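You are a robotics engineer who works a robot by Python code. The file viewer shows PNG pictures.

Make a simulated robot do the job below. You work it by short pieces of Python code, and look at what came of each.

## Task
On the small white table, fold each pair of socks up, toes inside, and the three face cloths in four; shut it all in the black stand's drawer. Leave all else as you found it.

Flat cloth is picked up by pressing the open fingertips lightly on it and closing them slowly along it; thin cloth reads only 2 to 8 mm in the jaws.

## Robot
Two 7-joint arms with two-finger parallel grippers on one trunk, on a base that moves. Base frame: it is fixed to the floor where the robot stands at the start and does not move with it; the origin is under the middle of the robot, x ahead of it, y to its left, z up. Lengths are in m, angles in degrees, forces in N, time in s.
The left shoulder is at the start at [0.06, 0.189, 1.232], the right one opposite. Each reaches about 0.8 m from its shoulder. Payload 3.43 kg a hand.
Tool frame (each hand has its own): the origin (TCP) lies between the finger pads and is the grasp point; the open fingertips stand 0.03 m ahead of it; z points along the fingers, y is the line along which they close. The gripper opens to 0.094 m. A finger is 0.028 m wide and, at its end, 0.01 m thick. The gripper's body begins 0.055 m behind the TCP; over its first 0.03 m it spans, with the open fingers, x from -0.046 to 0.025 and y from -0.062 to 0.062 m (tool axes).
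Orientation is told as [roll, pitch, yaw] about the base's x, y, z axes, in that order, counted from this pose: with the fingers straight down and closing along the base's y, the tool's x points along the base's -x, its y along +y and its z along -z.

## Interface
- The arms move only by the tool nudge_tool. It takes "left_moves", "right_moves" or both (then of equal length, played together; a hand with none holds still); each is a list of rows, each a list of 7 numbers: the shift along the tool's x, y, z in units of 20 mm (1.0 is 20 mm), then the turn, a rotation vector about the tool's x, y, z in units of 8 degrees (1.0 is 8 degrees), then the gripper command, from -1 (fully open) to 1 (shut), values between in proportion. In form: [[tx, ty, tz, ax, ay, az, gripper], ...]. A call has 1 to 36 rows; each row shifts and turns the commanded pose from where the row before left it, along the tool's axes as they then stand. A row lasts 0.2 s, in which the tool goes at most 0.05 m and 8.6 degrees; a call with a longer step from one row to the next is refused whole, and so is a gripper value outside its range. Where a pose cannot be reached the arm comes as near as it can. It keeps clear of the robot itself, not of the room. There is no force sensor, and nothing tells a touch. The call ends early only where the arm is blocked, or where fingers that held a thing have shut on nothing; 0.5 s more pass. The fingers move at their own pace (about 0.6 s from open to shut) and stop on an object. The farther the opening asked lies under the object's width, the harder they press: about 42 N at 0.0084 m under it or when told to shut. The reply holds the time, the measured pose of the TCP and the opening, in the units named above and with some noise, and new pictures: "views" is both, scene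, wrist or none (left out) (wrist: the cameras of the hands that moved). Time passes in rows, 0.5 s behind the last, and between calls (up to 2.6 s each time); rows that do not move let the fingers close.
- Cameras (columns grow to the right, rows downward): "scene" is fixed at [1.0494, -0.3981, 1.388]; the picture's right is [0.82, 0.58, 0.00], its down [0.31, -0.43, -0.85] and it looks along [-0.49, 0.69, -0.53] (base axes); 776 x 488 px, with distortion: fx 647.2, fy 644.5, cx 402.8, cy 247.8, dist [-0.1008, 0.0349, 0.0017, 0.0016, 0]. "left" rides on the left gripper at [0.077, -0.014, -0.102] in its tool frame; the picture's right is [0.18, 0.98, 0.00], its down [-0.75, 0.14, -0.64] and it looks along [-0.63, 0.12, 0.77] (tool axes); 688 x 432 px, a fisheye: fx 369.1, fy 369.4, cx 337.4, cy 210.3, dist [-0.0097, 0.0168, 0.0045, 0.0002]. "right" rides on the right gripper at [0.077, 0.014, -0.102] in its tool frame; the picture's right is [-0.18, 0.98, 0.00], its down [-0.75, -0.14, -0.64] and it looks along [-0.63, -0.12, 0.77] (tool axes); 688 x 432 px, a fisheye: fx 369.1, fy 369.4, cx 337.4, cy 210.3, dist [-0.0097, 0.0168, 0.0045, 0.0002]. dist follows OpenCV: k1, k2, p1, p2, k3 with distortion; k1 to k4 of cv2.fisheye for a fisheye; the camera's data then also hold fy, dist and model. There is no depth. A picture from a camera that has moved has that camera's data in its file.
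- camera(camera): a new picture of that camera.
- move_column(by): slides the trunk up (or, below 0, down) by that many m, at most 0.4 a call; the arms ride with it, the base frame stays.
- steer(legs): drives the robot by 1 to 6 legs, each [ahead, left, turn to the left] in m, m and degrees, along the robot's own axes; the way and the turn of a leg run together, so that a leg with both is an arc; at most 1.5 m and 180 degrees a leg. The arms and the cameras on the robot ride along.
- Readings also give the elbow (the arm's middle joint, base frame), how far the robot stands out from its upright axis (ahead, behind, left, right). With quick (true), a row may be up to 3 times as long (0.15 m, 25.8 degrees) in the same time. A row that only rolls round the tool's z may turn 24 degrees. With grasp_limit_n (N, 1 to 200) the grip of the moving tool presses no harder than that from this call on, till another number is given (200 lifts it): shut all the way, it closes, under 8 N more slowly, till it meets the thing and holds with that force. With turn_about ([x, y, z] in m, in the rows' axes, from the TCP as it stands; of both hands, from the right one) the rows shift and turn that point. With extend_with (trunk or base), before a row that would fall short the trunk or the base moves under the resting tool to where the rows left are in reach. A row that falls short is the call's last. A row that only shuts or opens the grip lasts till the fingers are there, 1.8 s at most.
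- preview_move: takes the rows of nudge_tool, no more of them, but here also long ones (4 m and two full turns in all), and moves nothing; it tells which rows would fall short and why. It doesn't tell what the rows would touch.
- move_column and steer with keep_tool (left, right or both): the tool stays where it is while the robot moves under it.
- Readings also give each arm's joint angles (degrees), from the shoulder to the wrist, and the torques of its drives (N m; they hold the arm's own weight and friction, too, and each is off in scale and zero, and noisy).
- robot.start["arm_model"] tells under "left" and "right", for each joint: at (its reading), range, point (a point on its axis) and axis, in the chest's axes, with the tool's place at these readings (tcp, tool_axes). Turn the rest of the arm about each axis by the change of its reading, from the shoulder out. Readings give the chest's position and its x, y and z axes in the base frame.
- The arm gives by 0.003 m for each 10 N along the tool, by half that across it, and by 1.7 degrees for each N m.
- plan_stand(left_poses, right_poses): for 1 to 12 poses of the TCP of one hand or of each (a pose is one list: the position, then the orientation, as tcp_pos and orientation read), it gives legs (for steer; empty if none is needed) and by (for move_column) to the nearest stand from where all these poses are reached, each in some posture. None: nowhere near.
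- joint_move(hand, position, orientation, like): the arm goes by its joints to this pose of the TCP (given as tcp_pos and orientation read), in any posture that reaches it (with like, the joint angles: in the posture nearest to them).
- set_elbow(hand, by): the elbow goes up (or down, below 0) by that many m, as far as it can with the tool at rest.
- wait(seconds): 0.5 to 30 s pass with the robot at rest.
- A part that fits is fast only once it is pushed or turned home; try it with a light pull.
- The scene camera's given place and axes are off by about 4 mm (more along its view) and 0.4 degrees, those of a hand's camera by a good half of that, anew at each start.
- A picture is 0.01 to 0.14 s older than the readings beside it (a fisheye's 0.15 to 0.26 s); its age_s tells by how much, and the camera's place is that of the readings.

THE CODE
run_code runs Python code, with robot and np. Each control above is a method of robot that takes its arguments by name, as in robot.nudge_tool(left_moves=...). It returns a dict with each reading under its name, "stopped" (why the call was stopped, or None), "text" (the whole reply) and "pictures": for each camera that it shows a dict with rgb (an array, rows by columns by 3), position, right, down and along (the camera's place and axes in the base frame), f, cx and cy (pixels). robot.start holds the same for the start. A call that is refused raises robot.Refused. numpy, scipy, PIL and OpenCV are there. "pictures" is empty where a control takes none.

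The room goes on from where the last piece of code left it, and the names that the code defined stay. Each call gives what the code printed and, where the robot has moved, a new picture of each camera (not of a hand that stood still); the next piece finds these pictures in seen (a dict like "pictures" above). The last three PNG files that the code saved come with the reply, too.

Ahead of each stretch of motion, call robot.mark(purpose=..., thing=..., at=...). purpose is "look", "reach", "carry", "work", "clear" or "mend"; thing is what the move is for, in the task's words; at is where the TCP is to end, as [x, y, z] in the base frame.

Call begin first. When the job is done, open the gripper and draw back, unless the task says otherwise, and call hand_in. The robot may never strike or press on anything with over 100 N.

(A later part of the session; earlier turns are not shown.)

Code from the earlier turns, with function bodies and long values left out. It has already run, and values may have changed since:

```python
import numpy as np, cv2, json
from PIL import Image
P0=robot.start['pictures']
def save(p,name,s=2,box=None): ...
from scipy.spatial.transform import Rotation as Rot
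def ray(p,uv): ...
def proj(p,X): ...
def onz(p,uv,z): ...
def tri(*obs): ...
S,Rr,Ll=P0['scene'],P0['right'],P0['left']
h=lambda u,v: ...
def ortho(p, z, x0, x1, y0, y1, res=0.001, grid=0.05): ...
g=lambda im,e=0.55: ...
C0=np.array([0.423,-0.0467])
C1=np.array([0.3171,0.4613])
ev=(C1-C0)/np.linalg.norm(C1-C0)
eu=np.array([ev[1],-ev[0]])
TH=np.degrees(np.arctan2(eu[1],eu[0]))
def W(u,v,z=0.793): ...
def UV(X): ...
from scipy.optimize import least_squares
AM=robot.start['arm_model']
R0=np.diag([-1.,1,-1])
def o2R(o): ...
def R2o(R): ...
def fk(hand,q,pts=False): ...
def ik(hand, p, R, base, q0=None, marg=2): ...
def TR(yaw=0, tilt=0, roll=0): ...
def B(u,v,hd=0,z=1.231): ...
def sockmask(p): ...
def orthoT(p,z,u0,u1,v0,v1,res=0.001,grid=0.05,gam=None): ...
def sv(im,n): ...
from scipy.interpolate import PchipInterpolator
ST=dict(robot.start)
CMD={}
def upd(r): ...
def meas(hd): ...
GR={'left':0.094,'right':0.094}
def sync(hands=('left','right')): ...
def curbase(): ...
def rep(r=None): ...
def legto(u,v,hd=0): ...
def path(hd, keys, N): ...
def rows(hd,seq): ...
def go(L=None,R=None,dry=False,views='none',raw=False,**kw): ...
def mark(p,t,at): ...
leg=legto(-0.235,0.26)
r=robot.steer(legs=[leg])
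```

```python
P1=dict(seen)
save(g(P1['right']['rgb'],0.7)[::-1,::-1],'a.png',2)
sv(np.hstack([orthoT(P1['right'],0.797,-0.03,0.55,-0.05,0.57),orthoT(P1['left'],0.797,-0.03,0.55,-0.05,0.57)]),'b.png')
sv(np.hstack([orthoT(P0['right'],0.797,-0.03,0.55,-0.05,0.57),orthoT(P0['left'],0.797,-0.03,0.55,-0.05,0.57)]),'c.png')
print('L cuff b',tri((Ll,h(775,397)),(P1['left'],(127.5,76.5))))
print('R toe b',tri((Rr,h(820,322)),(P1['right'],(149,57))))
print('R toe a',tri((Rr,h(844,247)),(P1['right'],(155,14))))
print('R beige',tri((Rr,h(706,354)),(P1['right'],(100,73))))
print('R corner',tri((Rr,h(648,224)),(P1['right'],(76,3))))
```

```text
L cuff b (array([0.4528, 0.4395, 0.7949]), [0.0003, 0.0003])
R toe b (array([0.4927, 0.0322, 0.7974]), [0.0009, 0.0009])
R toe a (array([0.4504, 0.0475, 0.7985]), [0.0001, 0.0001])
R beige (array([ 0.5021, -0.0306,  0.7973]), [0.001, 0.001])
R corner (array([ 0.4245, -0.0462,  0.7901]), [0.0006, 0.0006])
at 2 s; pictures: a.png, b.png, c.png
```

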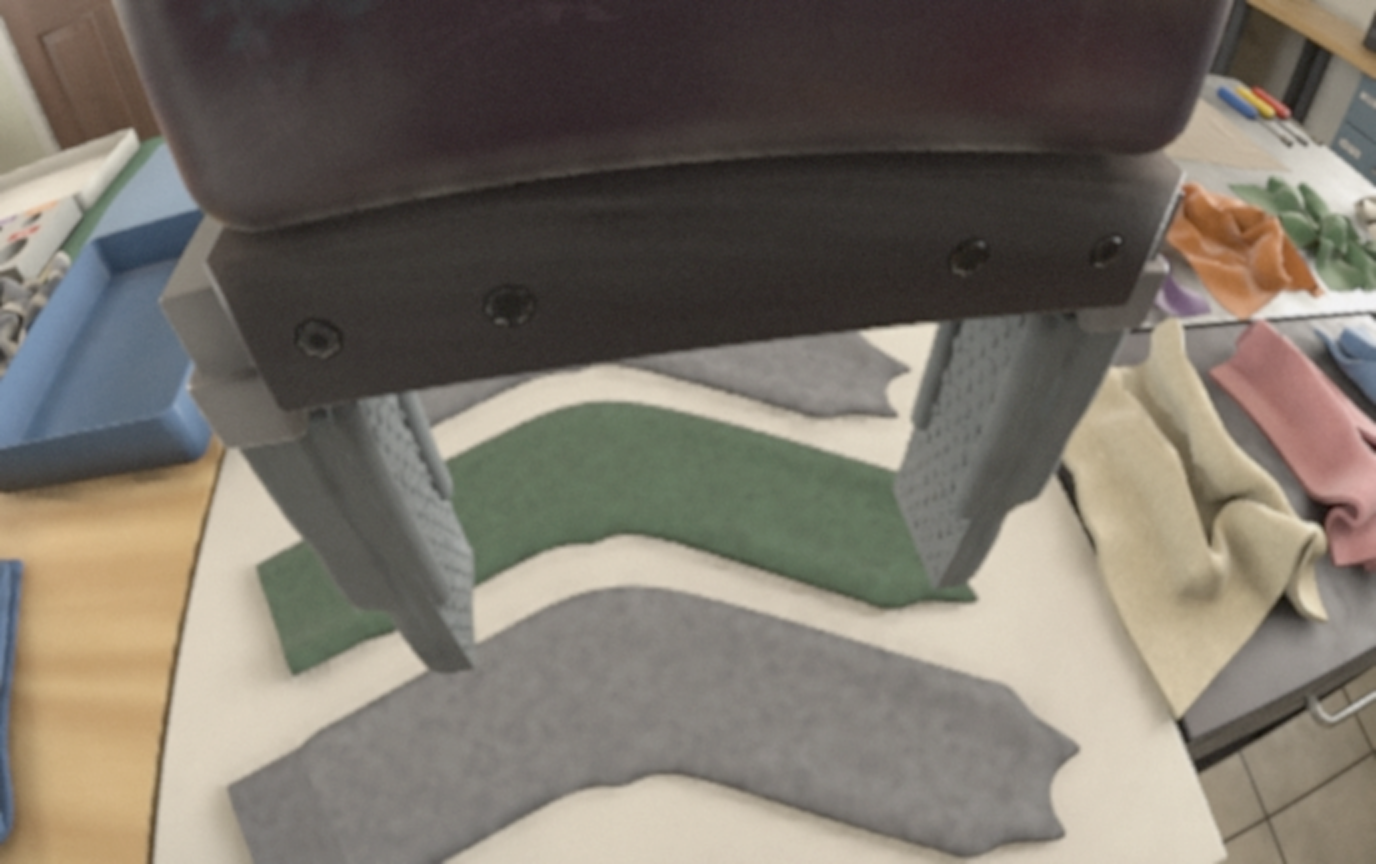

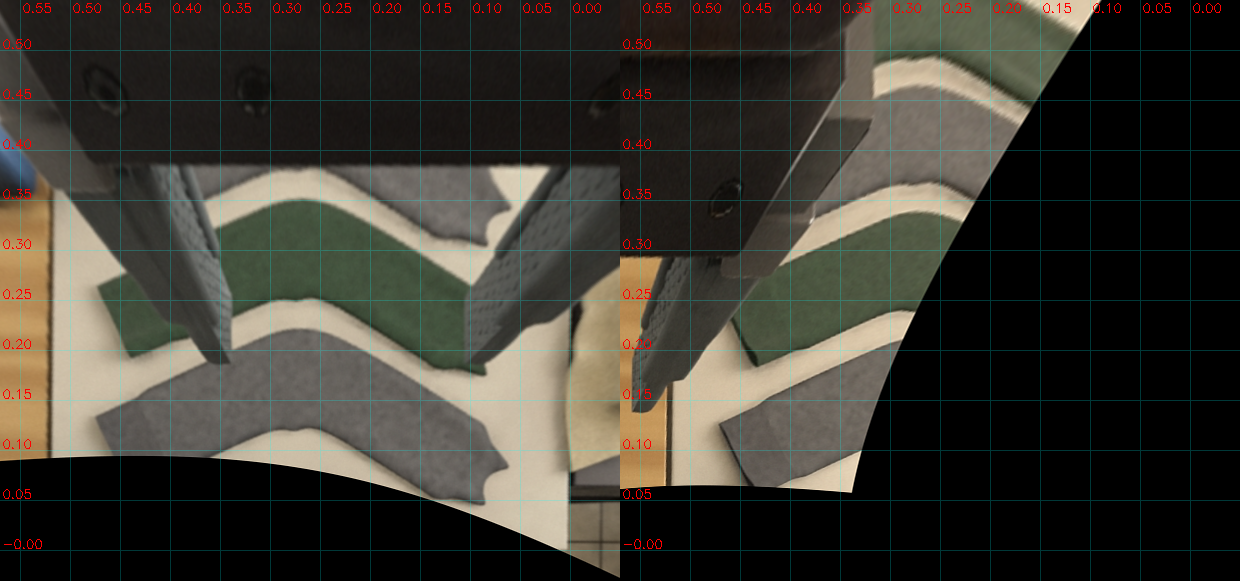

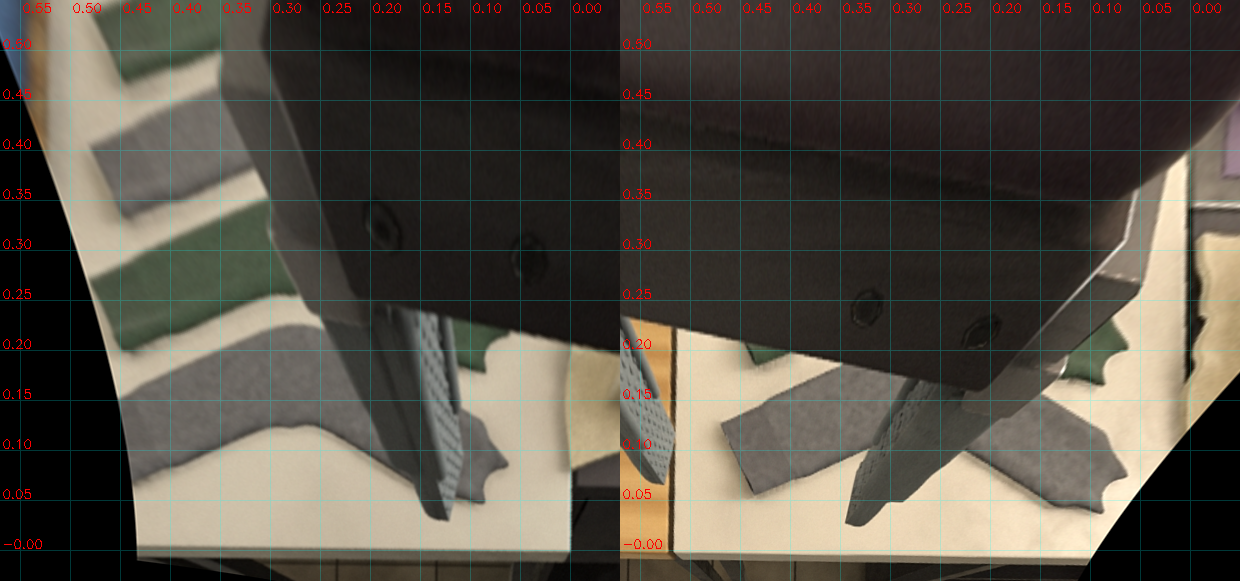

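```python
ZT=0.790
def fingerpts(hd,gap=None,pose=None):
    p,R=meas(hd) if pose is None else pose; gap=ST[hd+'_finger_gap'] if gap is None else gap
    return np.array([p+R@np.array([x,s*(gap/2+y),0.03]) for s in(1,-1) for x in(0.014,-0.014) for y in(0,0.01)])
def marks(p,X,s=4,box=None,gam=None):
    im=p['rgb'] if gam is None else g(p['rgb'],gam); box=box or (0,0,im.shape[1],im.shape[0])
    im=cv2.resize(im[box[1]:box[3],box[0]:box[2]],None,fx=s,fy=s,interpolation=cv2.INTER_CUBIC)
    if X is not None:
      for q in proj(p,X):
        cv2.circle(im,(int((q[0]-box[0]+.5)*s),int((q[1]-box[1]+.5)*s)),2,(255,0,0),-1)
    return im
sv(marks(P1['scene'],np.r_[fingerpts('left'),fingerpts('right')],7,(275,80,455,215)),'a.png')
sv(np.vstack([marks(P1['left'],fingerpts('left'),4,(170,70,520,220)),marks(P1['right'],fingerpts('right'),4,(170,70,520,220))]),'b.png')
def tip(u,v,z,R):
    # TCP for the fingertips' middle at (u,v), their lowest edge at height z
    p=W(u,v,z)-R[:,2]*0.03
    p[2]+=0.012*abs(R[2,0])
    return p
b=list(curbase())
for cz in (1.231,1.17,1.13):
  b[3]=cz
  for t in (0,8,15):
    print(cz,t,ik('left',tip(0.359,0.424,0.795,TR(22,t)),TR(22,t),b),ik('right',tip(0.34,0.11,0.795,TR(-30,t)),TR(-30,t),b))
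  for t in (22,28,34):
    print('  s4',cz,t,ik('left',tip(0.48,0.424,0.795,TR(22,t)),TR(22,t),b),ik('right',tip(0.468,0.11,0.795,TR(-30,t)),TR(-30,t),b))
```

```text
1.231 0 (array([-2.8, 92. , -0.6, 41.4,  0.1, 47.3, 24.7]), 0.0, 0.0) (array([-4.1, 85.3,  4.1, 49.9, -0.1, 40.9, 34.2]), 0.0, 0.0)
1.231 8 (array([-4.3, 81.8,  7.4, 53.1, -6.8, 30.7, 31.9]), 0.0, 0.0) (array([ -6.3,  78. ,  10.2,  58.3, -10.4,  27.6,  45.2]), 0.0, 0.0)
1.231 15 (array([  -5.8,   81.9,    0. ,   68.2,  157.1,  -17.9, -131.2]), 0.0, 0.0) (array([ -8.3,  71.3,  20.3,  59. , -28.4,  19.9,  64.3]), 0.0, 0.0)
  s4 1.231 22 (array([ -5.6, 111.2, -12.3,  19.6, -15. ,  38.8,  37. ]), 14.1, 4.0) (array([ -7.9, 111.1, -12.3,  19.6, -19.2,  42.1,  49.5]), 11.5, 3.5)
  s4 1.231 28 (array([ -6.8, 112.2, -12.3,  19.6, -21.8,  36. ,  43.5]), 5.9, 1.6) (array([ -9.4, 112.1, -12.3,  19.6, -27. ,  40.2,  56.8]), 4.7, 1.4)
  s4 1.231 34 (array([  -8. ,  107.1,   -9.7,   29.3,  143.5,  -27.9, -121.2]), 0.0, 0.0) (array([-11. , 106.5,  -6.4,  25.3, -40.4,  34.5,  70.8]), 0.0, 0.0)
1.17 0 (array([-2.8, 78.8,  3.1, 51.3,  0.1, 46.9, 24.7]), 0.0, 0.0) (array([-4.1, 73.5,  6.8, 58.1, -0.1, 41.8, 34.2]), 0.0, 0.0)
1.17 8 (array([-4.3, 70.4,  9.7, 60.9, -6.5, 32.1, 31.6]), 0.0, 0.0) (array([-6.3, 66.9, 12. , 65.6, -9.8, 29.4, 44.6]), 0.0, 0.0)
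1.17 15 (array([ -5.8,  63. ,  19.6,  63.2, -18.6,  22. ,  44.3]), 0.0, 0.0) (array([ -8.3,  60.8,  20.6,  67.2, -26. ,  21.6,  61.7]), 0.0, 0.0)
  s4 1.17 22 (array([  -6.5,  100.6,  -12.3,   30. ,  162. ,  -41.8, -140. ]), 4.2, 2.5) (array([ -8.1, 105. , -12.3,  19.6, -17.3,  51. ,  47. ]), 1.3, 0.5)
  s4 1.17 28 (array([  -6.9,   93.9,   -6.9,   37.8,  155.3,  -32.7, -132.9]), 0.0, 0.0) (array([ -9.5,  91. ,  -1.6,  35.6, -30.2,  36.6,  61.1]), 0.0, 0.0)
  s4 1.17 34 (array([  -8. ,   89.6,   -5.8,   49. ,  135.2,  -23.2, -112. ]), 0.0, 0.0) (array([-11. ,  84.2,   7.8,  38.6, -46.1,  30.7,  77.5]), 0.0, 0.0)
1.13 0 (array([-2.8, 72.2,  4.1, 55.4,  0.1, 48.4, 24.7]), 0.0, 0.0) (array([-4.1, 67.1,  7.4, 61.8, -0.1, 43.8, 34.2]), 0.0, 0.0)
1.13 8 (array([-4.3, 64.2, 10.1, 64.6, -6.2, 34.2, 31.2]), 0.0, 0.0) (array([-6.3, 60.8, 12.2, 69.2, -9.1, 31.7, 43.8]), 0.0, 0.0)
1.13 15 (array([ -5.8,  57.3,  18.5,  67.9, -17.1,  24. ,  42.6]), 0.0, 0.0) (array([ -8.3,  55.1,  19.3,  71.9, -23.7,  23.7,  59.3]), 0.0, 0.0)
  s4 1.13 22 (array([  -6.5,   92.9,  -12.3,   38.4,  162. ,  -41.8, -139.9]), 2.3, 2.1) (array([ -8.1,  90.4,  -5.7,  32.3, -18.6,  46.9,  49. ]), 0.0, 0.0)
  s4 1.13 28 (array([  -6.9,   85.2,   -5. ,   45.4,  154.8,  -32. , -132.3]), 0.0, 0.0) (array([ -9.5,  81.9,   1.6,  42. , -30.5,  36.3,  61.5]), 0.0, 0.0)
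  s4 1.13 34 (array([  -8. ,   82. ,   -4.7,   55.2,  135.6,  -23.4, -112.4]), 0.0, 0.0) (array([-11. ,  75.8,  10.6,  44. , -45.6,  30.9,  77. ]), 0.0, 0.0)
at 2 s; pictures: a.png, b.png
```

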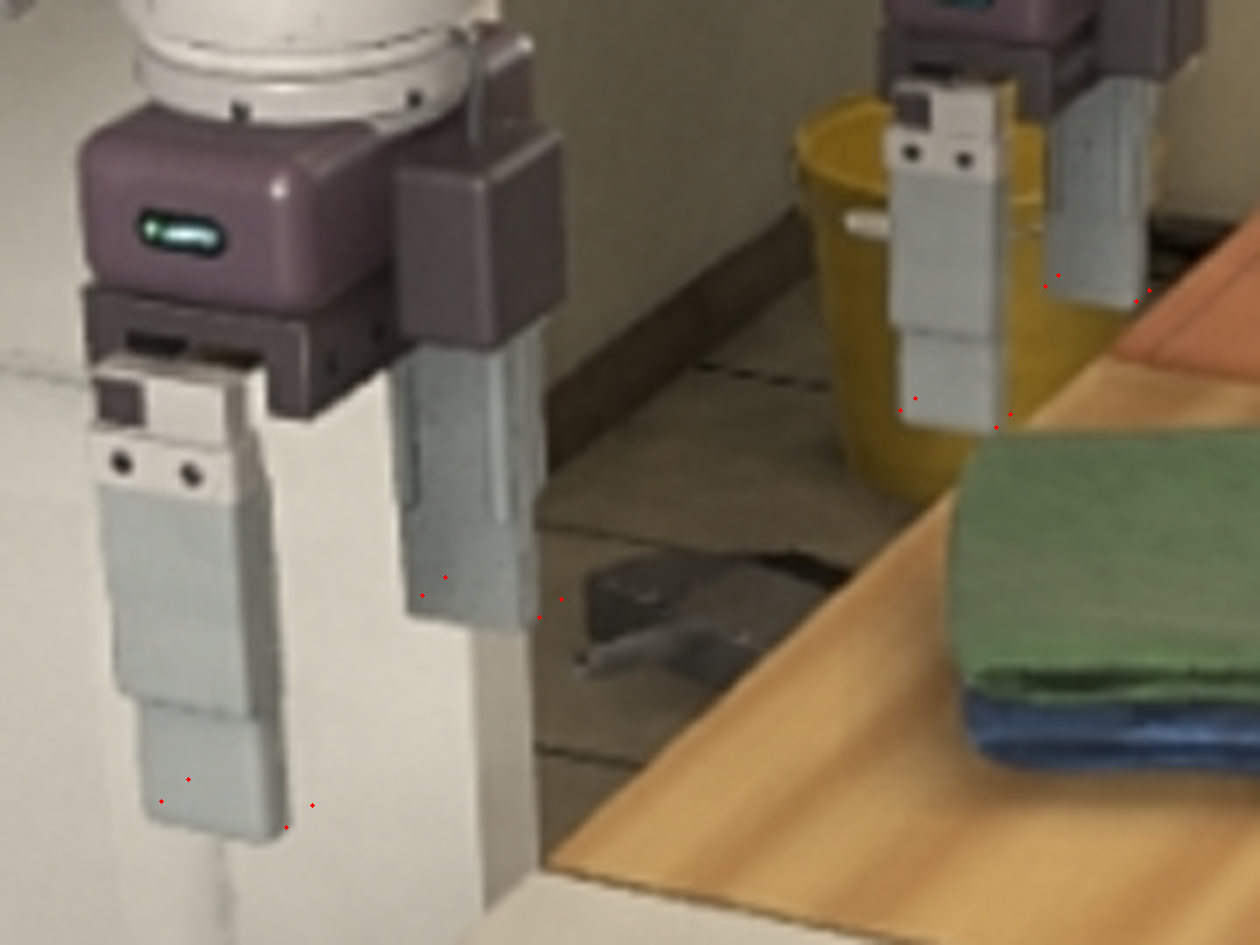

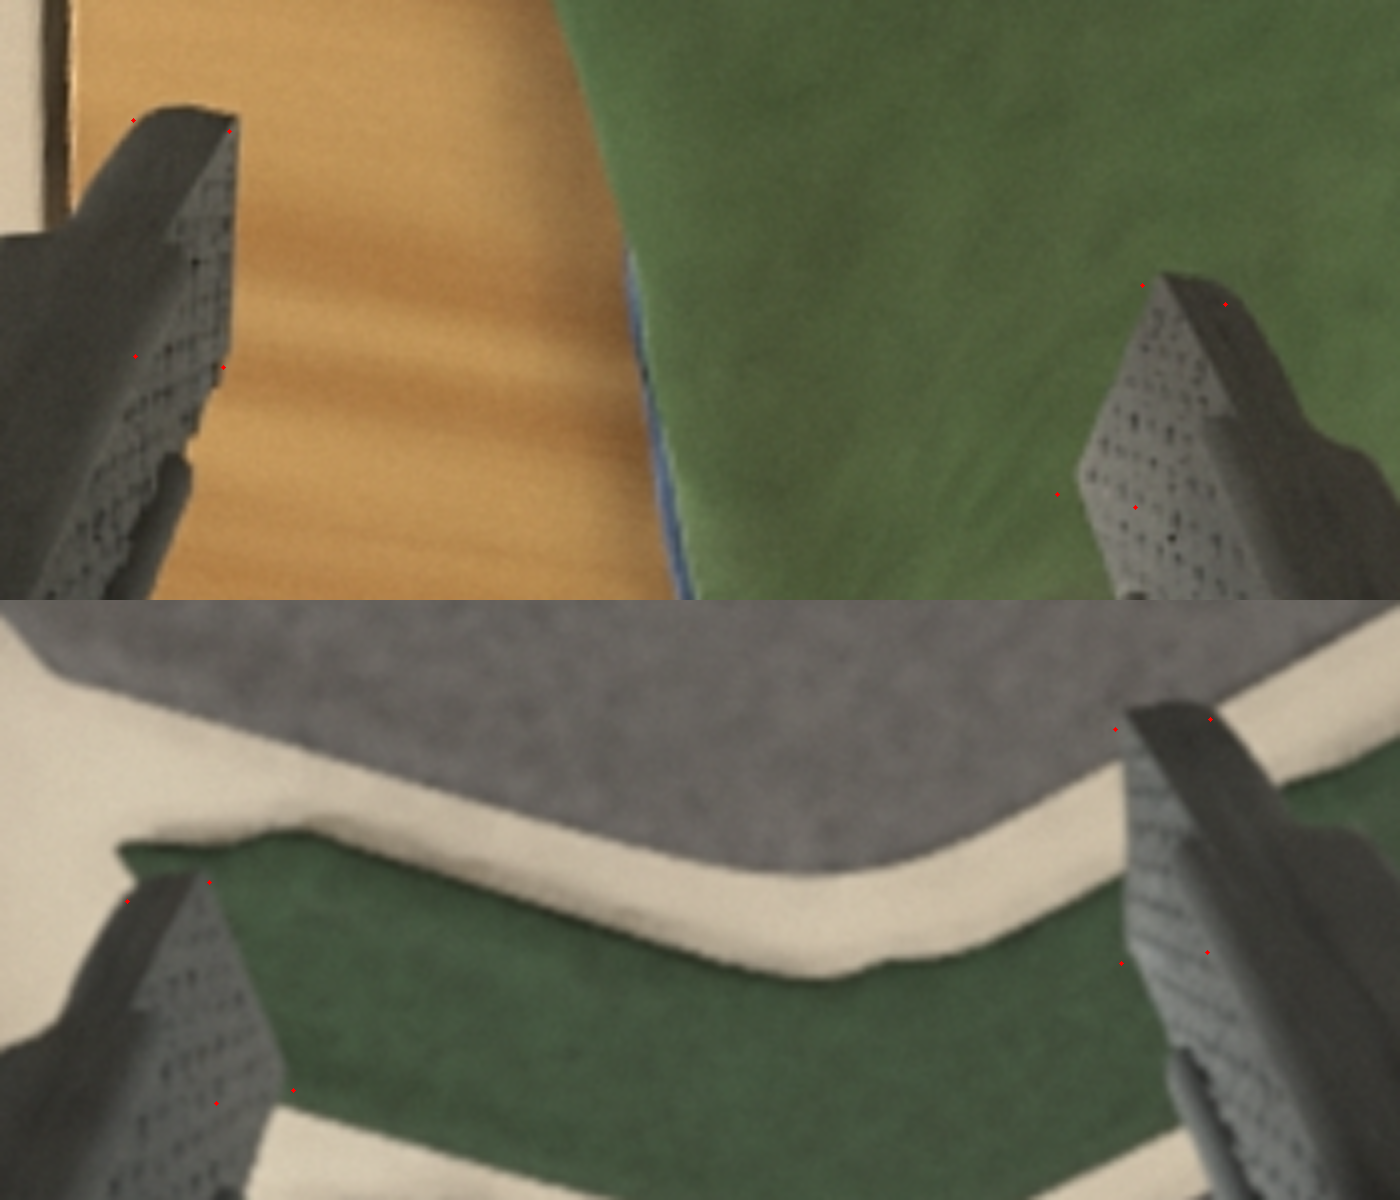

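```python
RL,RR=TR(22),TR(-30)
gl,gr=(0.360,0.422),(0.342,0.112)
mark('reach','far grey sock',tip(*gl,0.82,RL))
go(L=[(11,tip(*gl,0.902,RL),RL,0.048)],R=[(11,tip(*gr,0.902,RR),RR,0.048)])
r=robot.move_column(by=-0.08); upd(r); sync(); rep(r)
```

```text
left uvz [0.3583 0.4203 0.9329] err mm [-1.7 -1.7  0.9] rot err 0.2 gap 0.0481 q [-3.2, 69.8, 5.9, 55.6, -0.2, 48.6, 25.3] tq [-0.5, -17.82, -6.22, -5.93, 0.13, 0.0, -0.15]
right uvz [0.3403 0.1102 0.9323] err mm [-1.7 -1.8  0.3] rot err 0.4 gap 0.0481 q [-4.1, 64.3, 10.1, 61.6, 0.2, 43.5, 34.2] tq [-0.43, -15.26, -10.85, -4.92, -0.08, 0.03, -0.07]
t 4.9 base [-0.2439  0.2587] 0.0 chest z 1.2313 out [0.65, 0.25, 0.26, 0.26]
left uvz [0.359  0.4201 0.8534] err mm [0. 0. 0.] rot err 0.0 gap 0.0481 q [-3.2, 70.4, 5.2, 55.8, -0.2, 48.5, 25.3] tq [-0.79, -18.14, -6.21, -6.06, 0.06, 0.03, -0.16]
right uvz [0.3409 0.11   0.8523] err mm [0. 0. 0.] rot err 0.0 gap 0.0481 q [-4.1, 64.5, 10.8, 60.5, 0.2, 43.9, 34.2] tq [-0.7, -15.36, -11.04, -5.07, -0.09, 0.02, -0.05]
t 6.5 base [-0.2438  0.2587] 0.0 chest z 1.1538 out [0.65, 0.25, 0.26, 0.26]
at 7 s; pictures: scene, right, left
```

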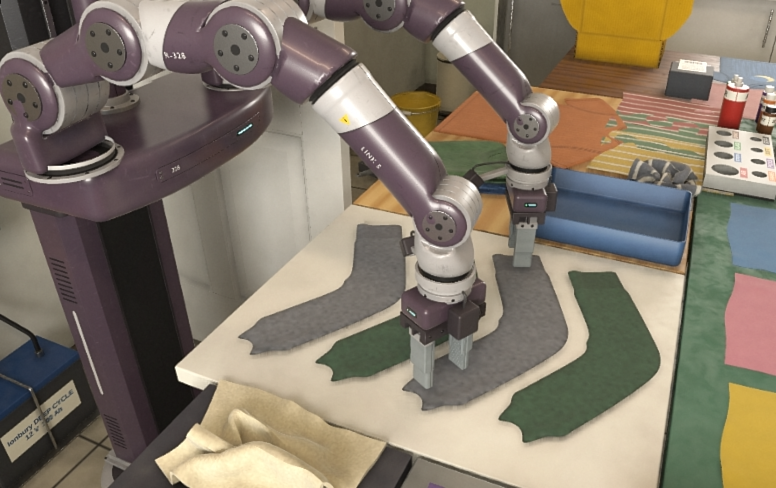

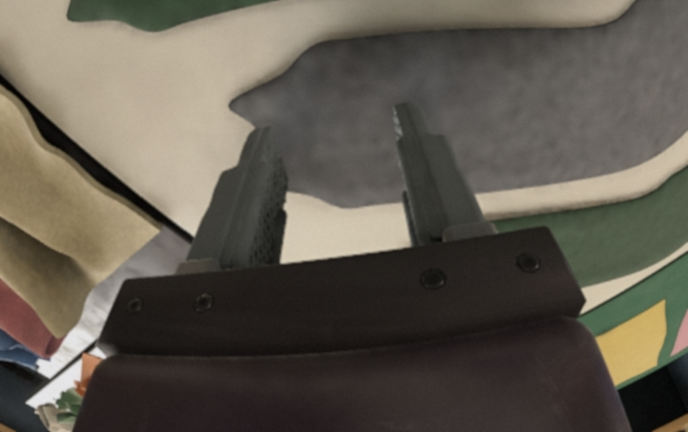

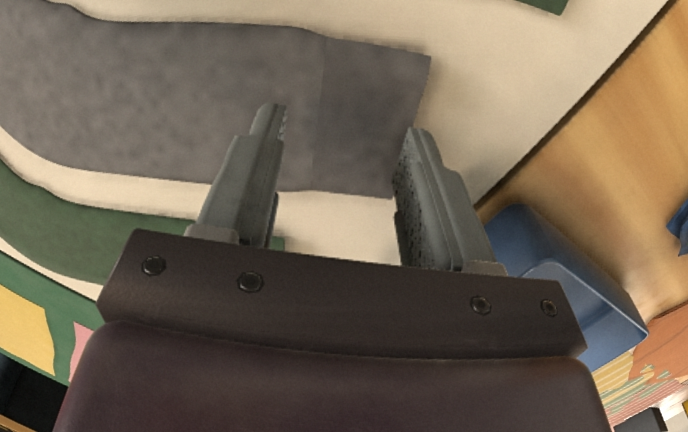

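```python
def foot(im,hd,u1,v1,res,pose=None,gap=None):
    F=UV(fingerpts(hd,gap,pose))
    for k in (0,4):
        q=np.array([[(v1-F[k+i,1])/res,(u1-F[k+i,0])/res] for i in(0,1,3,2)]).round().astype(np.int32)
        cv2.polylines(im,[q],True,(255,255,0),1)
    return im
def near(p,hd,z,half=0.1,res=0.0004,gam=None,c=None):
    c=UV(meas(hd)[0]+meas(hd)[1][:,2]*0.03) if c is None else c
    im=orthoT(p,z,c[0]-half,c[0]+half,c[1]-half,c[1]+half,res,0.02,gam)
    return foot(im,hd,c[0]+half,c[1]+half,res)[:int(2*half/res)-1,:int(2*half/res)-1]
sv(np.hstack([near(seen['left'],'left',0.797),near(seen['right'],'right',0.797)]),'a.png')
```

```text
at 7 s; pictures: a.png
```

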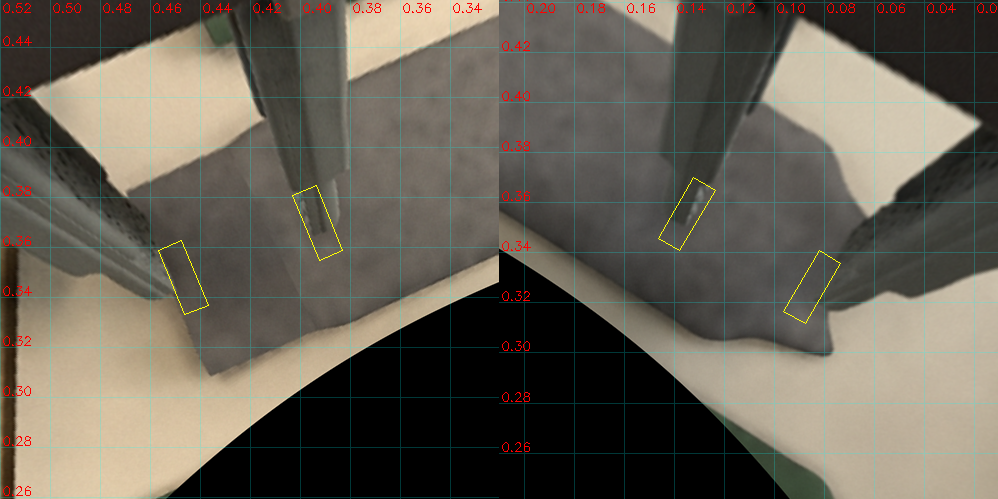

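```python
gl,gr=(0.360,0.418),(0.345,0.110)
mark('reach','far grey sock',tip(*gl,0.793,RL))
r=go(L=[(3,tip(*gl,0.799,RL),RL,None),(5,tip(*gl,0.793,RL),RL,None)],R=[(3,tip(*gr,0.799,RR),RR,None),(5,tip(*gr,0.793,RR),RR,None)])
```

```text
left uvz [0.36   0.4179 0.8307] err mm [ 0.  -0.1  7.7] rot err 0.5 gap 0.0481 q [-3.6, 75.6, 4.4, 51.3, -0.5, 48.5, 25.9] tq [-1.14, -10.72, -2.39, -1.98, 0.17, -0.42, -0.12]
right uvz [0.3458 0.1103 0.8347] err mm [ 0.8  0.3 11.7] rot err 0.6 gap 0.0479 q [-4.0, 69.4, 9.8, 56.1, 0.3, 44.2, 34.0] tq [-1.84, -5.07, -3.09, -0.96, 0.16, -0.92, -0.02]
t 7.7 base [-0.2439  0.2587] 0.0 chest z 1.1545 out [0.65, 0.25, 0.26, 0.26]
at 8 s; pictures: scene, right, left
```

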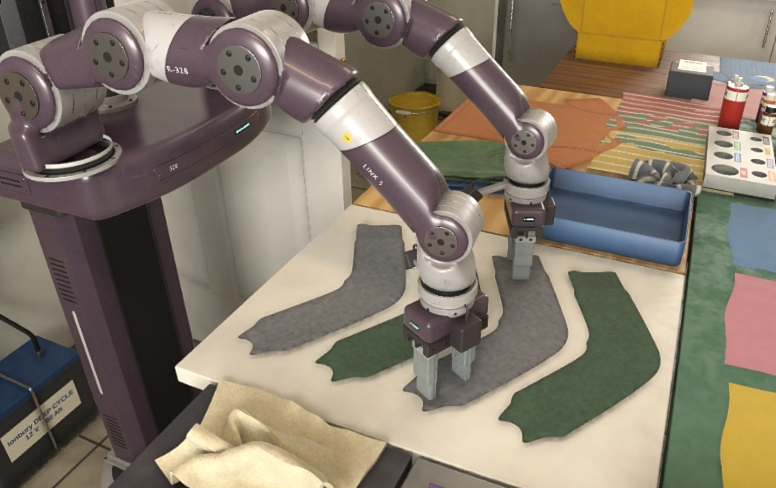

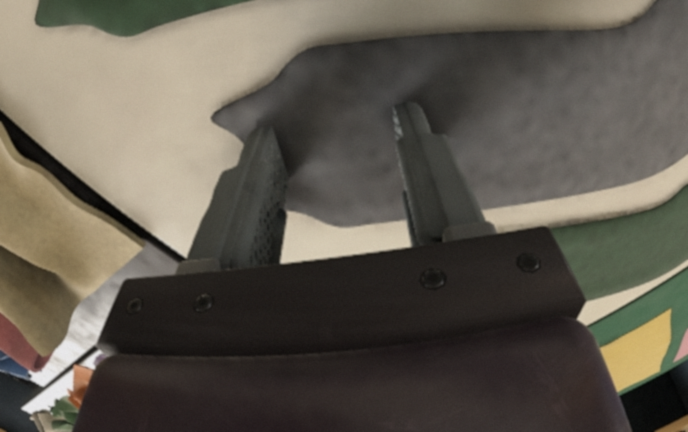

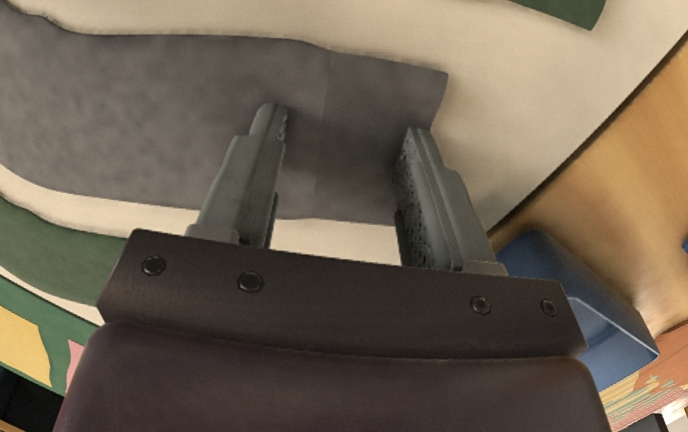

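```python
def shifted(hd,dy=0,dz=0):
    p,R=CMD[hd]; y=R[:,1].copy(); y[2]=0; y/=np.linalg.norm(y)
    return p+y*dy+np.array([0,0,dz])
mark('reach','far grey sock',shifted('left',-0.02,0.004))
r=go(L=[(1,shifted('left',-0.002,0.004),None,0.044)],R=[(1,shifted('right',0.002,0.008),None,0.044)])
```

```text
left uvz [0.3612 0.4166 0.8309] err mm [0.5 0.5 3.9] rot err 0.2 gap 0.0433 q [-3.6, 75.1, 4.5, 51.6, -0.1, 48.7, 25.6] tq [-1.38, -14.29, -4.0, -3.57, 0.34, -0.49, -0.14]
right uvz [0.3475 0.1117 0.8349] err mm [1.5 0.  3.9] rot err 0.4 gap 0.0439 q [-4.3, 69.0, 9.8, 56.3, 0.1, 44.4, 34.4] tq [-0.92, -12.99, -7.58, -3.37, 0.02, -0.31, -0.02]
t 8.5 base [-0.2438  0.2587] 0.0 chest z 1.1535 out [0.65, 0.25, 0.26, 0.26]
at 9 s; pictures: scene, right, left
```

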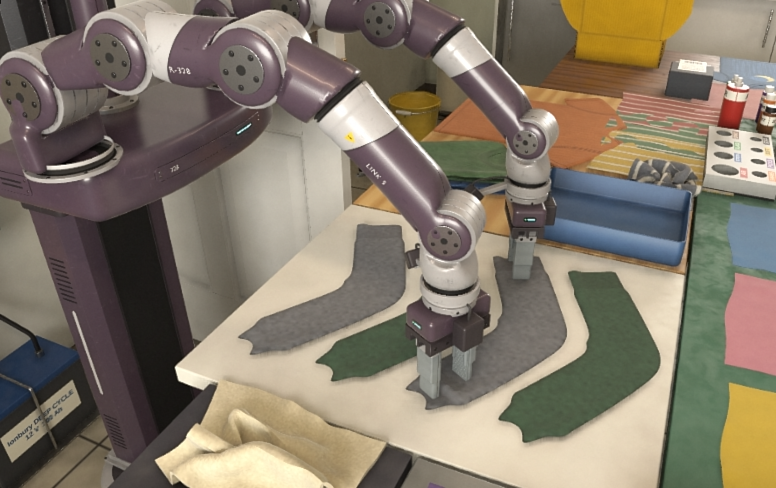

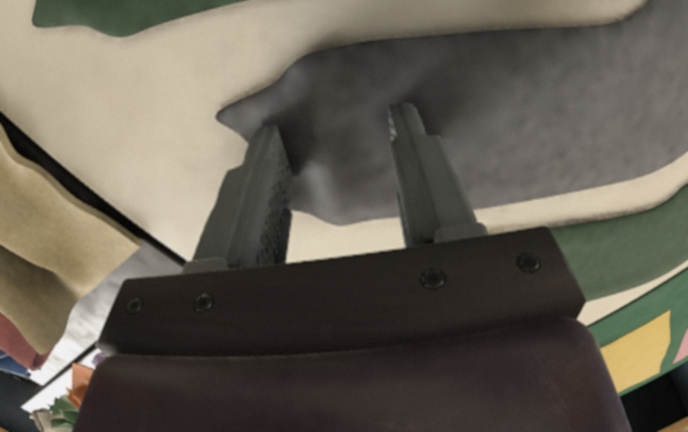

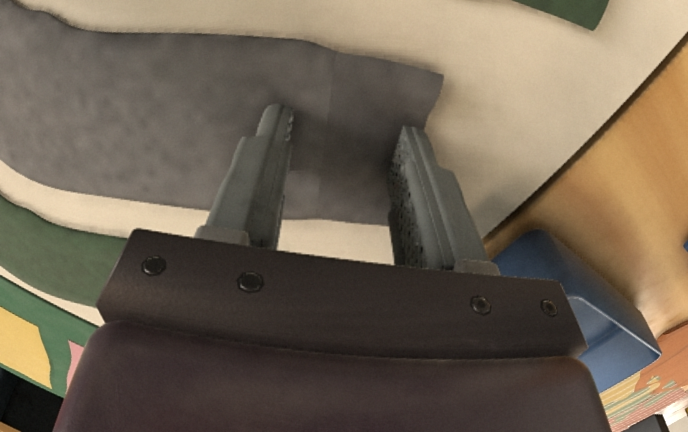

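```python
def pinch_seq(hd,side,n=7,keep=0.012,hold=2,dz=0):
    # close from the present opening; side=+1/-1: the finger on that side (tool y) stays still, 0: both move
    p,R=CMD[hd]; o0=GR[hd]; y=R[:,1].copy(); y[2]=0; y/=np.linalg.norm(y); seq=[]
    for i in range(1,n+1):
        o=o0+(keep-o0)*i/n
        seq.append((p+y*side*(o0-o)/2+np.array([0,0,dz*i/n]),R,o))
    for i in range(hold): seq.append((seq[-1][0],R,0.0))
    return seq
r=go(L=pinch_seq('left',-1),R=pinch_seq('right',1),raw=True)
```

```text
left uvz [0.3667 0.4014 0.831 ] err mm [0.  0.1 4. ] rot err 0.5 gap 0.0042 q [-5.1, 76.5, 3.8, 49.7, -0.1, 49.4, 26.9] tq [-1.06, -14.17, -4.04, -3.29, 0.14, 0.04, -0.14]
right uvz [0.3552 0.1258 0.835 ] err mm [1.2 0.2 4. ] rot err 0.2 gap 0.004 q [-5.8, 71.6, 8.1, 53.0, -0.1, 47.0, 35.9] tq [-1.24, -12.59, -7.9, -3.28, 0.12, -0.29, -0.03]
t 15.2 base [-0.2438  0.2587] 0.0 chest z 1.1538 out [0.66, 0.25, 0.26, 0.26]
at 15 s; pictures: scene, right, left
```

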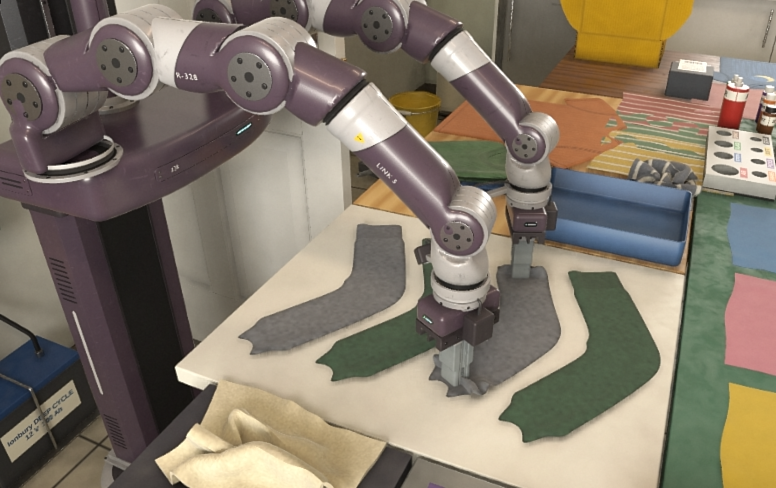

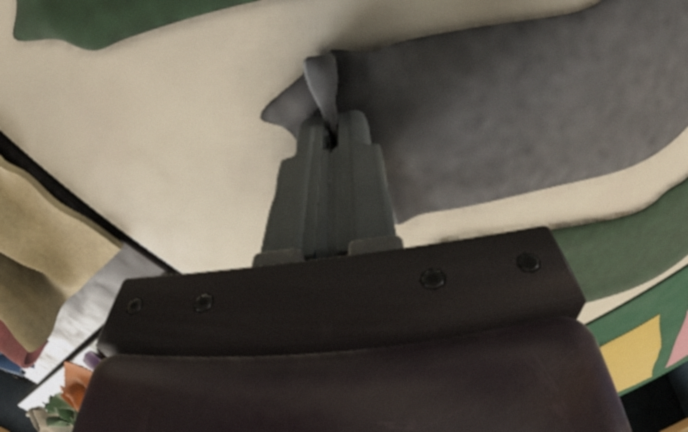

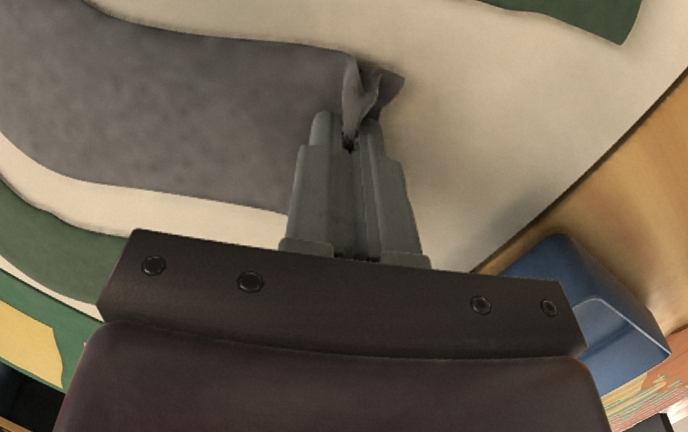

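```python
def D(du=0,dv=0,dz=0): return np.r_[du*eu+dv*ev,dz]
PL,PR=CMD['left'][0].copy(),CMD['right'][0].copy()
mark('carry','far grey sock onto its mate',PL+D(-0.256,0,0.012))
r=go(L=[(4,PL+D(0.005,0,0.06),None,0),(8,PL+D(-0.03,0,0.125),None,0),(15,PL+D(-0.165,0,0.13),None,0)],
     R=[(4,PR+D(0.005,0,0.056),None,0),(8,PR+D(-0.03,0,0.121),None,0),(15,PR+D(-0.165,0,0.126),None,0)])
```

```text
left uvz [0.2008 0.401  0.9563] err mm [-0.9 -0.3 -0.7] rot err 0.2 gap 0.0042 q [-7.3, 27.7, 19.9, 101.5, -0.2, 30.8, 29.2] tq [0.06, -11.73, -4.79, -4.59, 0.1, -0.1, -0.15]
right uvz [0.1883 0.1251 0.9569] err mm [-0.7 -0.5 -0.1] rot err 0.3 gap 0.0038 q [-8.3, 24.0, 23.9, 102.3, 0.0, 29.5, 38.3] tq [-0.75, -10.06, -9.21, -4.04, -0.03, -0.02, 0.02]
t 18.7 base [-0.2439  0.2587] 0.0 chest z 1.1537 out [0.49, 0.25, 0.26, 0.26]
at 19 s; pictures: scene, right, left
```

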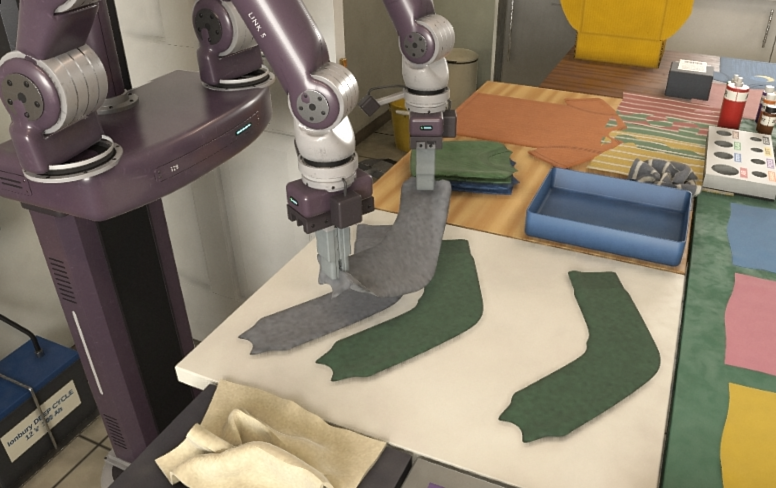

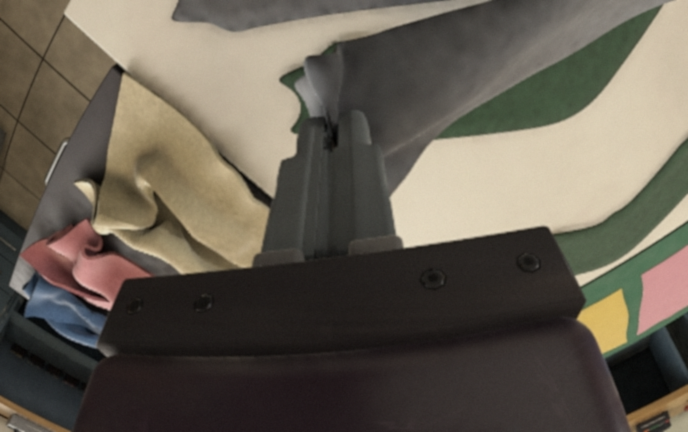

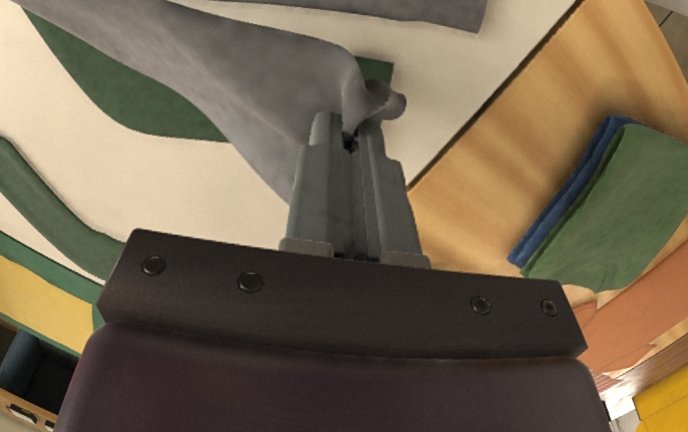

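```python
def onv(p,uv,v):
    d=ray(p,uv); o=p['position']; t=(v-(o[:2]-C0)@ev)/(d[:,:2]@ev); return UV(o+d*t[:,None])
def onu(p,uv,u):
    d=ray(p,uv); o=p['position']; t=(u-(o[:2]-C0)@eu)/(d[:,:2]@eu); return UV(o+d*t[:,None])
sv(marks(seen['scene'],None,5,(280,160,500,350)),'a.png')
print(onv(seen['scene'],[(433,280),(428,287),(420,291),(388,242),(392,232)],0.265))
```

```text
[[0.2686 0.265  0.8449]
 [0.2611 0.265  0.83  ]
 [0.2484 0.265  0.819 ]
 [0.1964 0.265  0.893 ]
 [0.203  0.265  0.9117]]
at 19 s; pictures: a.png
```

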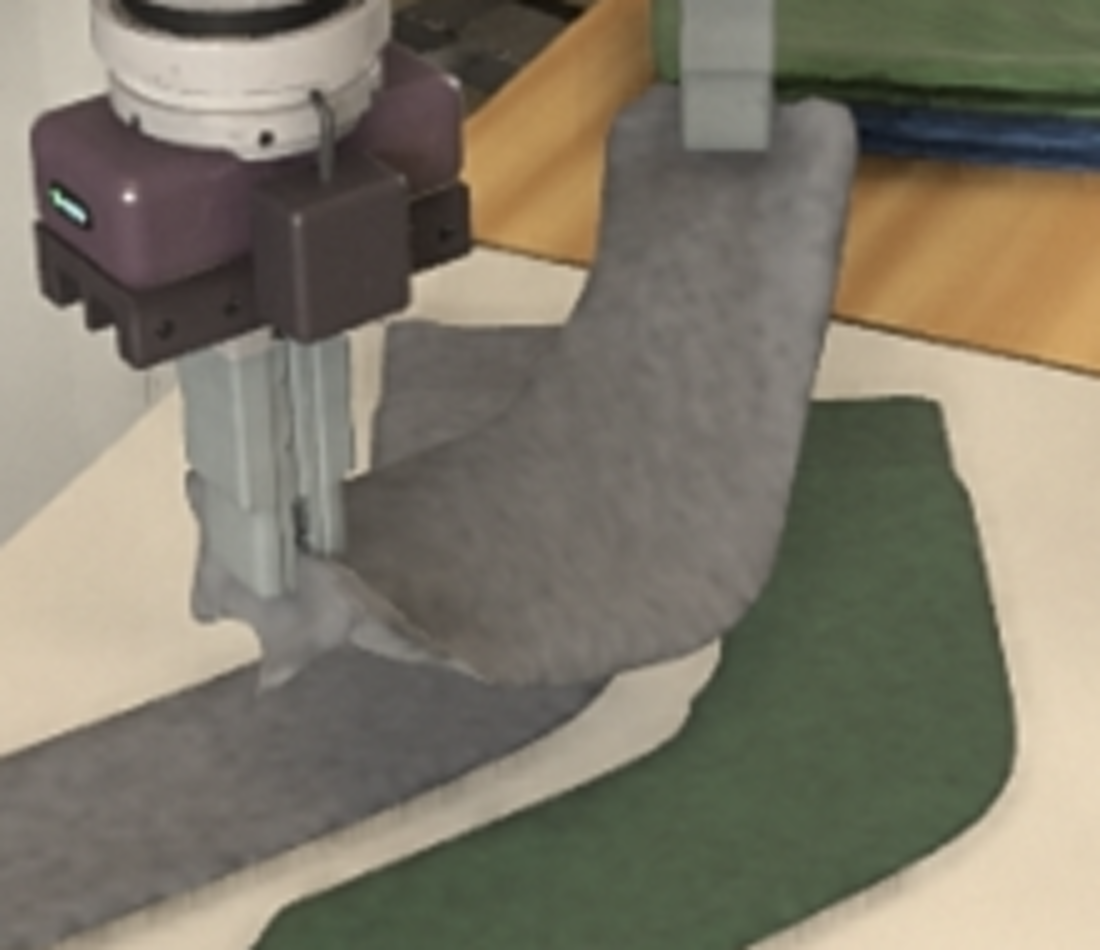

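```python
def at(P,du,ztip,dv=0):
    q=P+D(du,dv); q[2]=ztip+0.03; return q
def lay(P,dz): return [(4,at(P,-0.208,0.903+dz),None,0),(6,at(P,-0.235,0.876+dz),None,0),(8,at(P,-0.252,0.842+dz),None,0),(11,at(P,-0.257,0.808+dz),None,0)]
r=go(L=lay(PL,0),R=lay(PR,0.002))
s=robot.camera(camera='scene')['pictures']['scene']
sv(orthoT(s,0.802,-0.03,0.35,0,0.52,res=0.0006),'a.png')
```

```text
left uvz [0.1098 0.4014 0.8378] err mm [ 0.1  0.1 -0.2] rot err 0.2 gap 0.0042 q [-9.3, 35.1, 31.5, 111.8, 2.0, 1.5, 29.0] tq [-0.85, -11.8, -3.03, -1.07, 0.11, 0.01, -0.2]
right uvz [0.0973 0.1254 0.8405] err mm [ 0.3 -0.2  0.5] rot err 0.0 gap 0.0038 q [-11.0, 29.8, 38.7, 110.0, 1.0, 1.4, 40.2] tq [-0.39, -9.58, -7.2, -0.92, -0.02, -0.04, -0.11]
t 22.2 base [-0.2438  0.2587] 0.0 chest z 1.1521 out [0.4, 0.25, 0.26, 0.27]
at 22 s; pictures: scene, right, left, a.png
```

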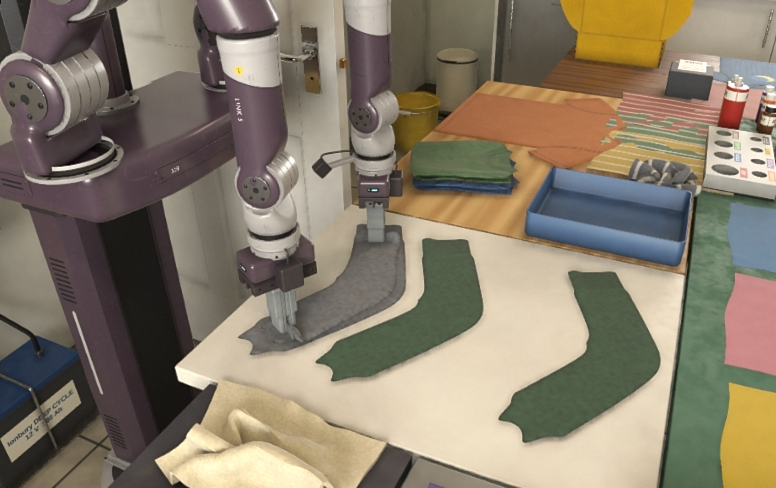

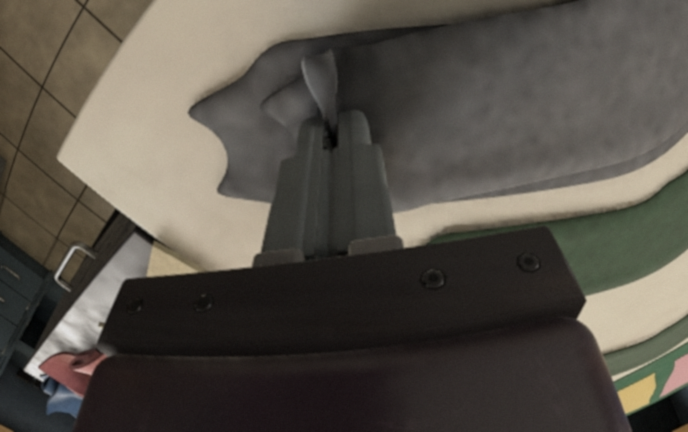

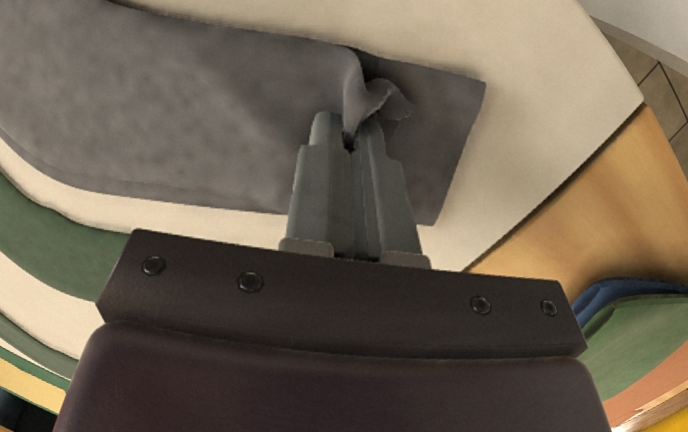

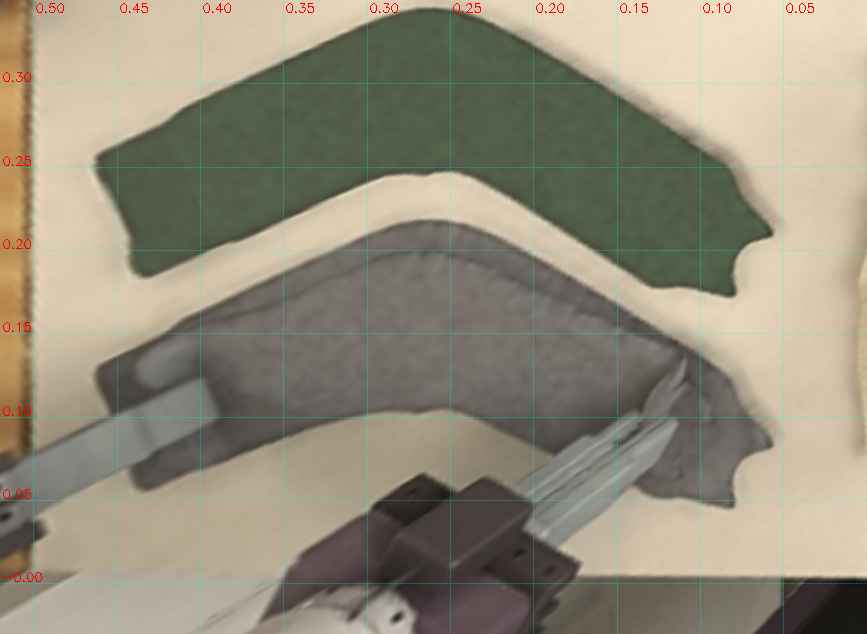

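```python
b=list(curbase())
for cz in (1.152,1.12):
  b[3]=cz
  for t in (20,23,26,29):
    print(cz,t,ik('left',tip(0.486,0.418,0.80,TR(22,t)),TR(22,t),b,[-5,85,0,45,-15,40,40],0),ik('right',tip(0.471,0.11,0.80,TR(-30,t)),TR(-30,t),b,[-8,85,0,45,-15,40,50],0))
    print('   up',ik('left',tip(0.486,0.418,0.86,TR(22,t)),TR(22,t),b,[-5,85,0,45,-15,40,40],0),ik('right',tip(0.471,0.11,0.86,TR(-30,t)),TR(-30,t),b,[-8,85,0,45,-15,40,50],0))
```

```text
1.152 20 (array([ -5.7, 102.6, -12.3,  19.6, -11.5,  50.5,  33.2]), 7.1, 2.4) (array([ -7.8, 102.5, -12.3,  19.6, -14.9,  54. ,  44.8]), 3.3, 1.2)
   up (array([ -5.7,  94.3, -12.3,  24.7, -11. ,  55. ,  32.5]), 2.2, 0.9) (array([ -7.9,  91.2, -11.8,  30.6, -14.9,  55. ,  44.9]), 0.0, 0.0)
1.152 23 (array([ -6.2, 102.9, -12.3,  19.6, -13.9,  49.3,  35.3]), 2.7, 0.9) (array([ -8.6,  98.8,  -9.9,  24.6, -18.7,  49.7,  48.6]), 0.0, 0.0)
   up (array([ -6.3,  88.2,  -8. ,  32. , -14.2,  48.3,  35.9]), 0.0, 0.0) (array([ -8.6,  83.6,  -5.6,  38.2, -19.5,  47.2,  49.8]), 0.0, 0.0)
1.152 26 (array([ -6.8,  95.7,  -7.5,  28.7, -18.4,  41.5,  40.3]), 0.0, 0.0) (array([ -9.3,  91. ,  -4.5,  34.2, -24.9,  41.4,  55.5]), 0.0, 0.0)
   up (array([ -6.8,  82.3,  -4.3,  40.1, -18.9,  40.4,  40.9]), 0.0, 0.0) (array([ -9.3,  79.7,  -2.7,  43.4, -24.8,  41.7,  55.3]), 0.0, 0.0)
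1.152 29 (array([ -7.3,  89.4,  -2.5,  36. , -25. ,  34. ,  47.3]), 0.0, 0.0) (array([-10. ,  86.8,  -0.4,  38.5, -31.7,  36.5,  62.6]), 0.0, 0.0)
   up (array([ -7.3,  78.3,  -1. ,  45. , -24.6,  34.5,  46.9]), 0.0, 0.0) (array([-10. ,  76.5,   0.4,  46.9, -30.9,  37.5,  61.7]), 0.0, 0.0)
1.12 20 (array([ -5.7,  99.4, -12.3,  19.6, -11. ,  54.6,  32.5]), 4.0, 1.4) (array([ -7.9,  96.8, -12.3,  25.2, -14.9,  55. ,  44.8]), 0.7, 0.3)
   up (array([ -5.7,  88.6, -12.3,  30.6, -11. ,  55. ,  32.5]), 1.8, 0.9) (array([ -7.9,  85.9, -12.3,  36.3, -14.9,  55. ,  44.8]), 0.2, 0.1)
1.12 23 (array([ -6.3,  96. , -10.3,  24.6, -13.8,  50.1,  35.3]), 0.0, 0.0) (array([ -8.6,  88.8,  -6.3,  34. , -19.6,  46.9,  49.9]), 0.0, 0.0)
   up (array([ -6.3,  83. ,  -7.5,  35.8, -14. ,  49.2,  35.6]), 0.0, 0.0) (array([ -8.6,  79.2,  -5.6,  41.2, -19. ,  48.6,  49.1]), 0.0, 0.0)
1.12 26 (array([ -6.8,  87.3,  -4.9,  36.1, -19.1,  40. ,  41.1]), 0.0, 0.0) (array([ -9.3,  84.2,  -3. ,  40. , -25.1,  41. ,  55.8]), 0.0, 0.0)
   up (array([ -6.8,  77.9,  -4.4,  43. , -18.3,  41.9,  40.1]), 0.0, 0.0) (array([ -9.3,  75.5,  -3.1,  46.2, -24. ,  43.3,  54.2]), 0.0, 0.0)
1.12 29 (array([ -7.3,  82.8,  -1.2,  41.5, -25.1,  33.8,  47.5]), 0.0, 0.0) (array([-10. ,  80.7,   0.5,  43.5, -31.6,  36.7,  62.5]), 0.0, 0.0)
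   up (array([ -7.3,  74.2,  -1.6,  47.9, -23.6,  36.1,  45.6]), 0.0, 0.0) (array([-10. ,  72.5,  -0.4,  49.8, -29.7,  39.1,  60.2]), 0.0, 0.0)
at 22 s; pictures: none, as the robot has not moved
```

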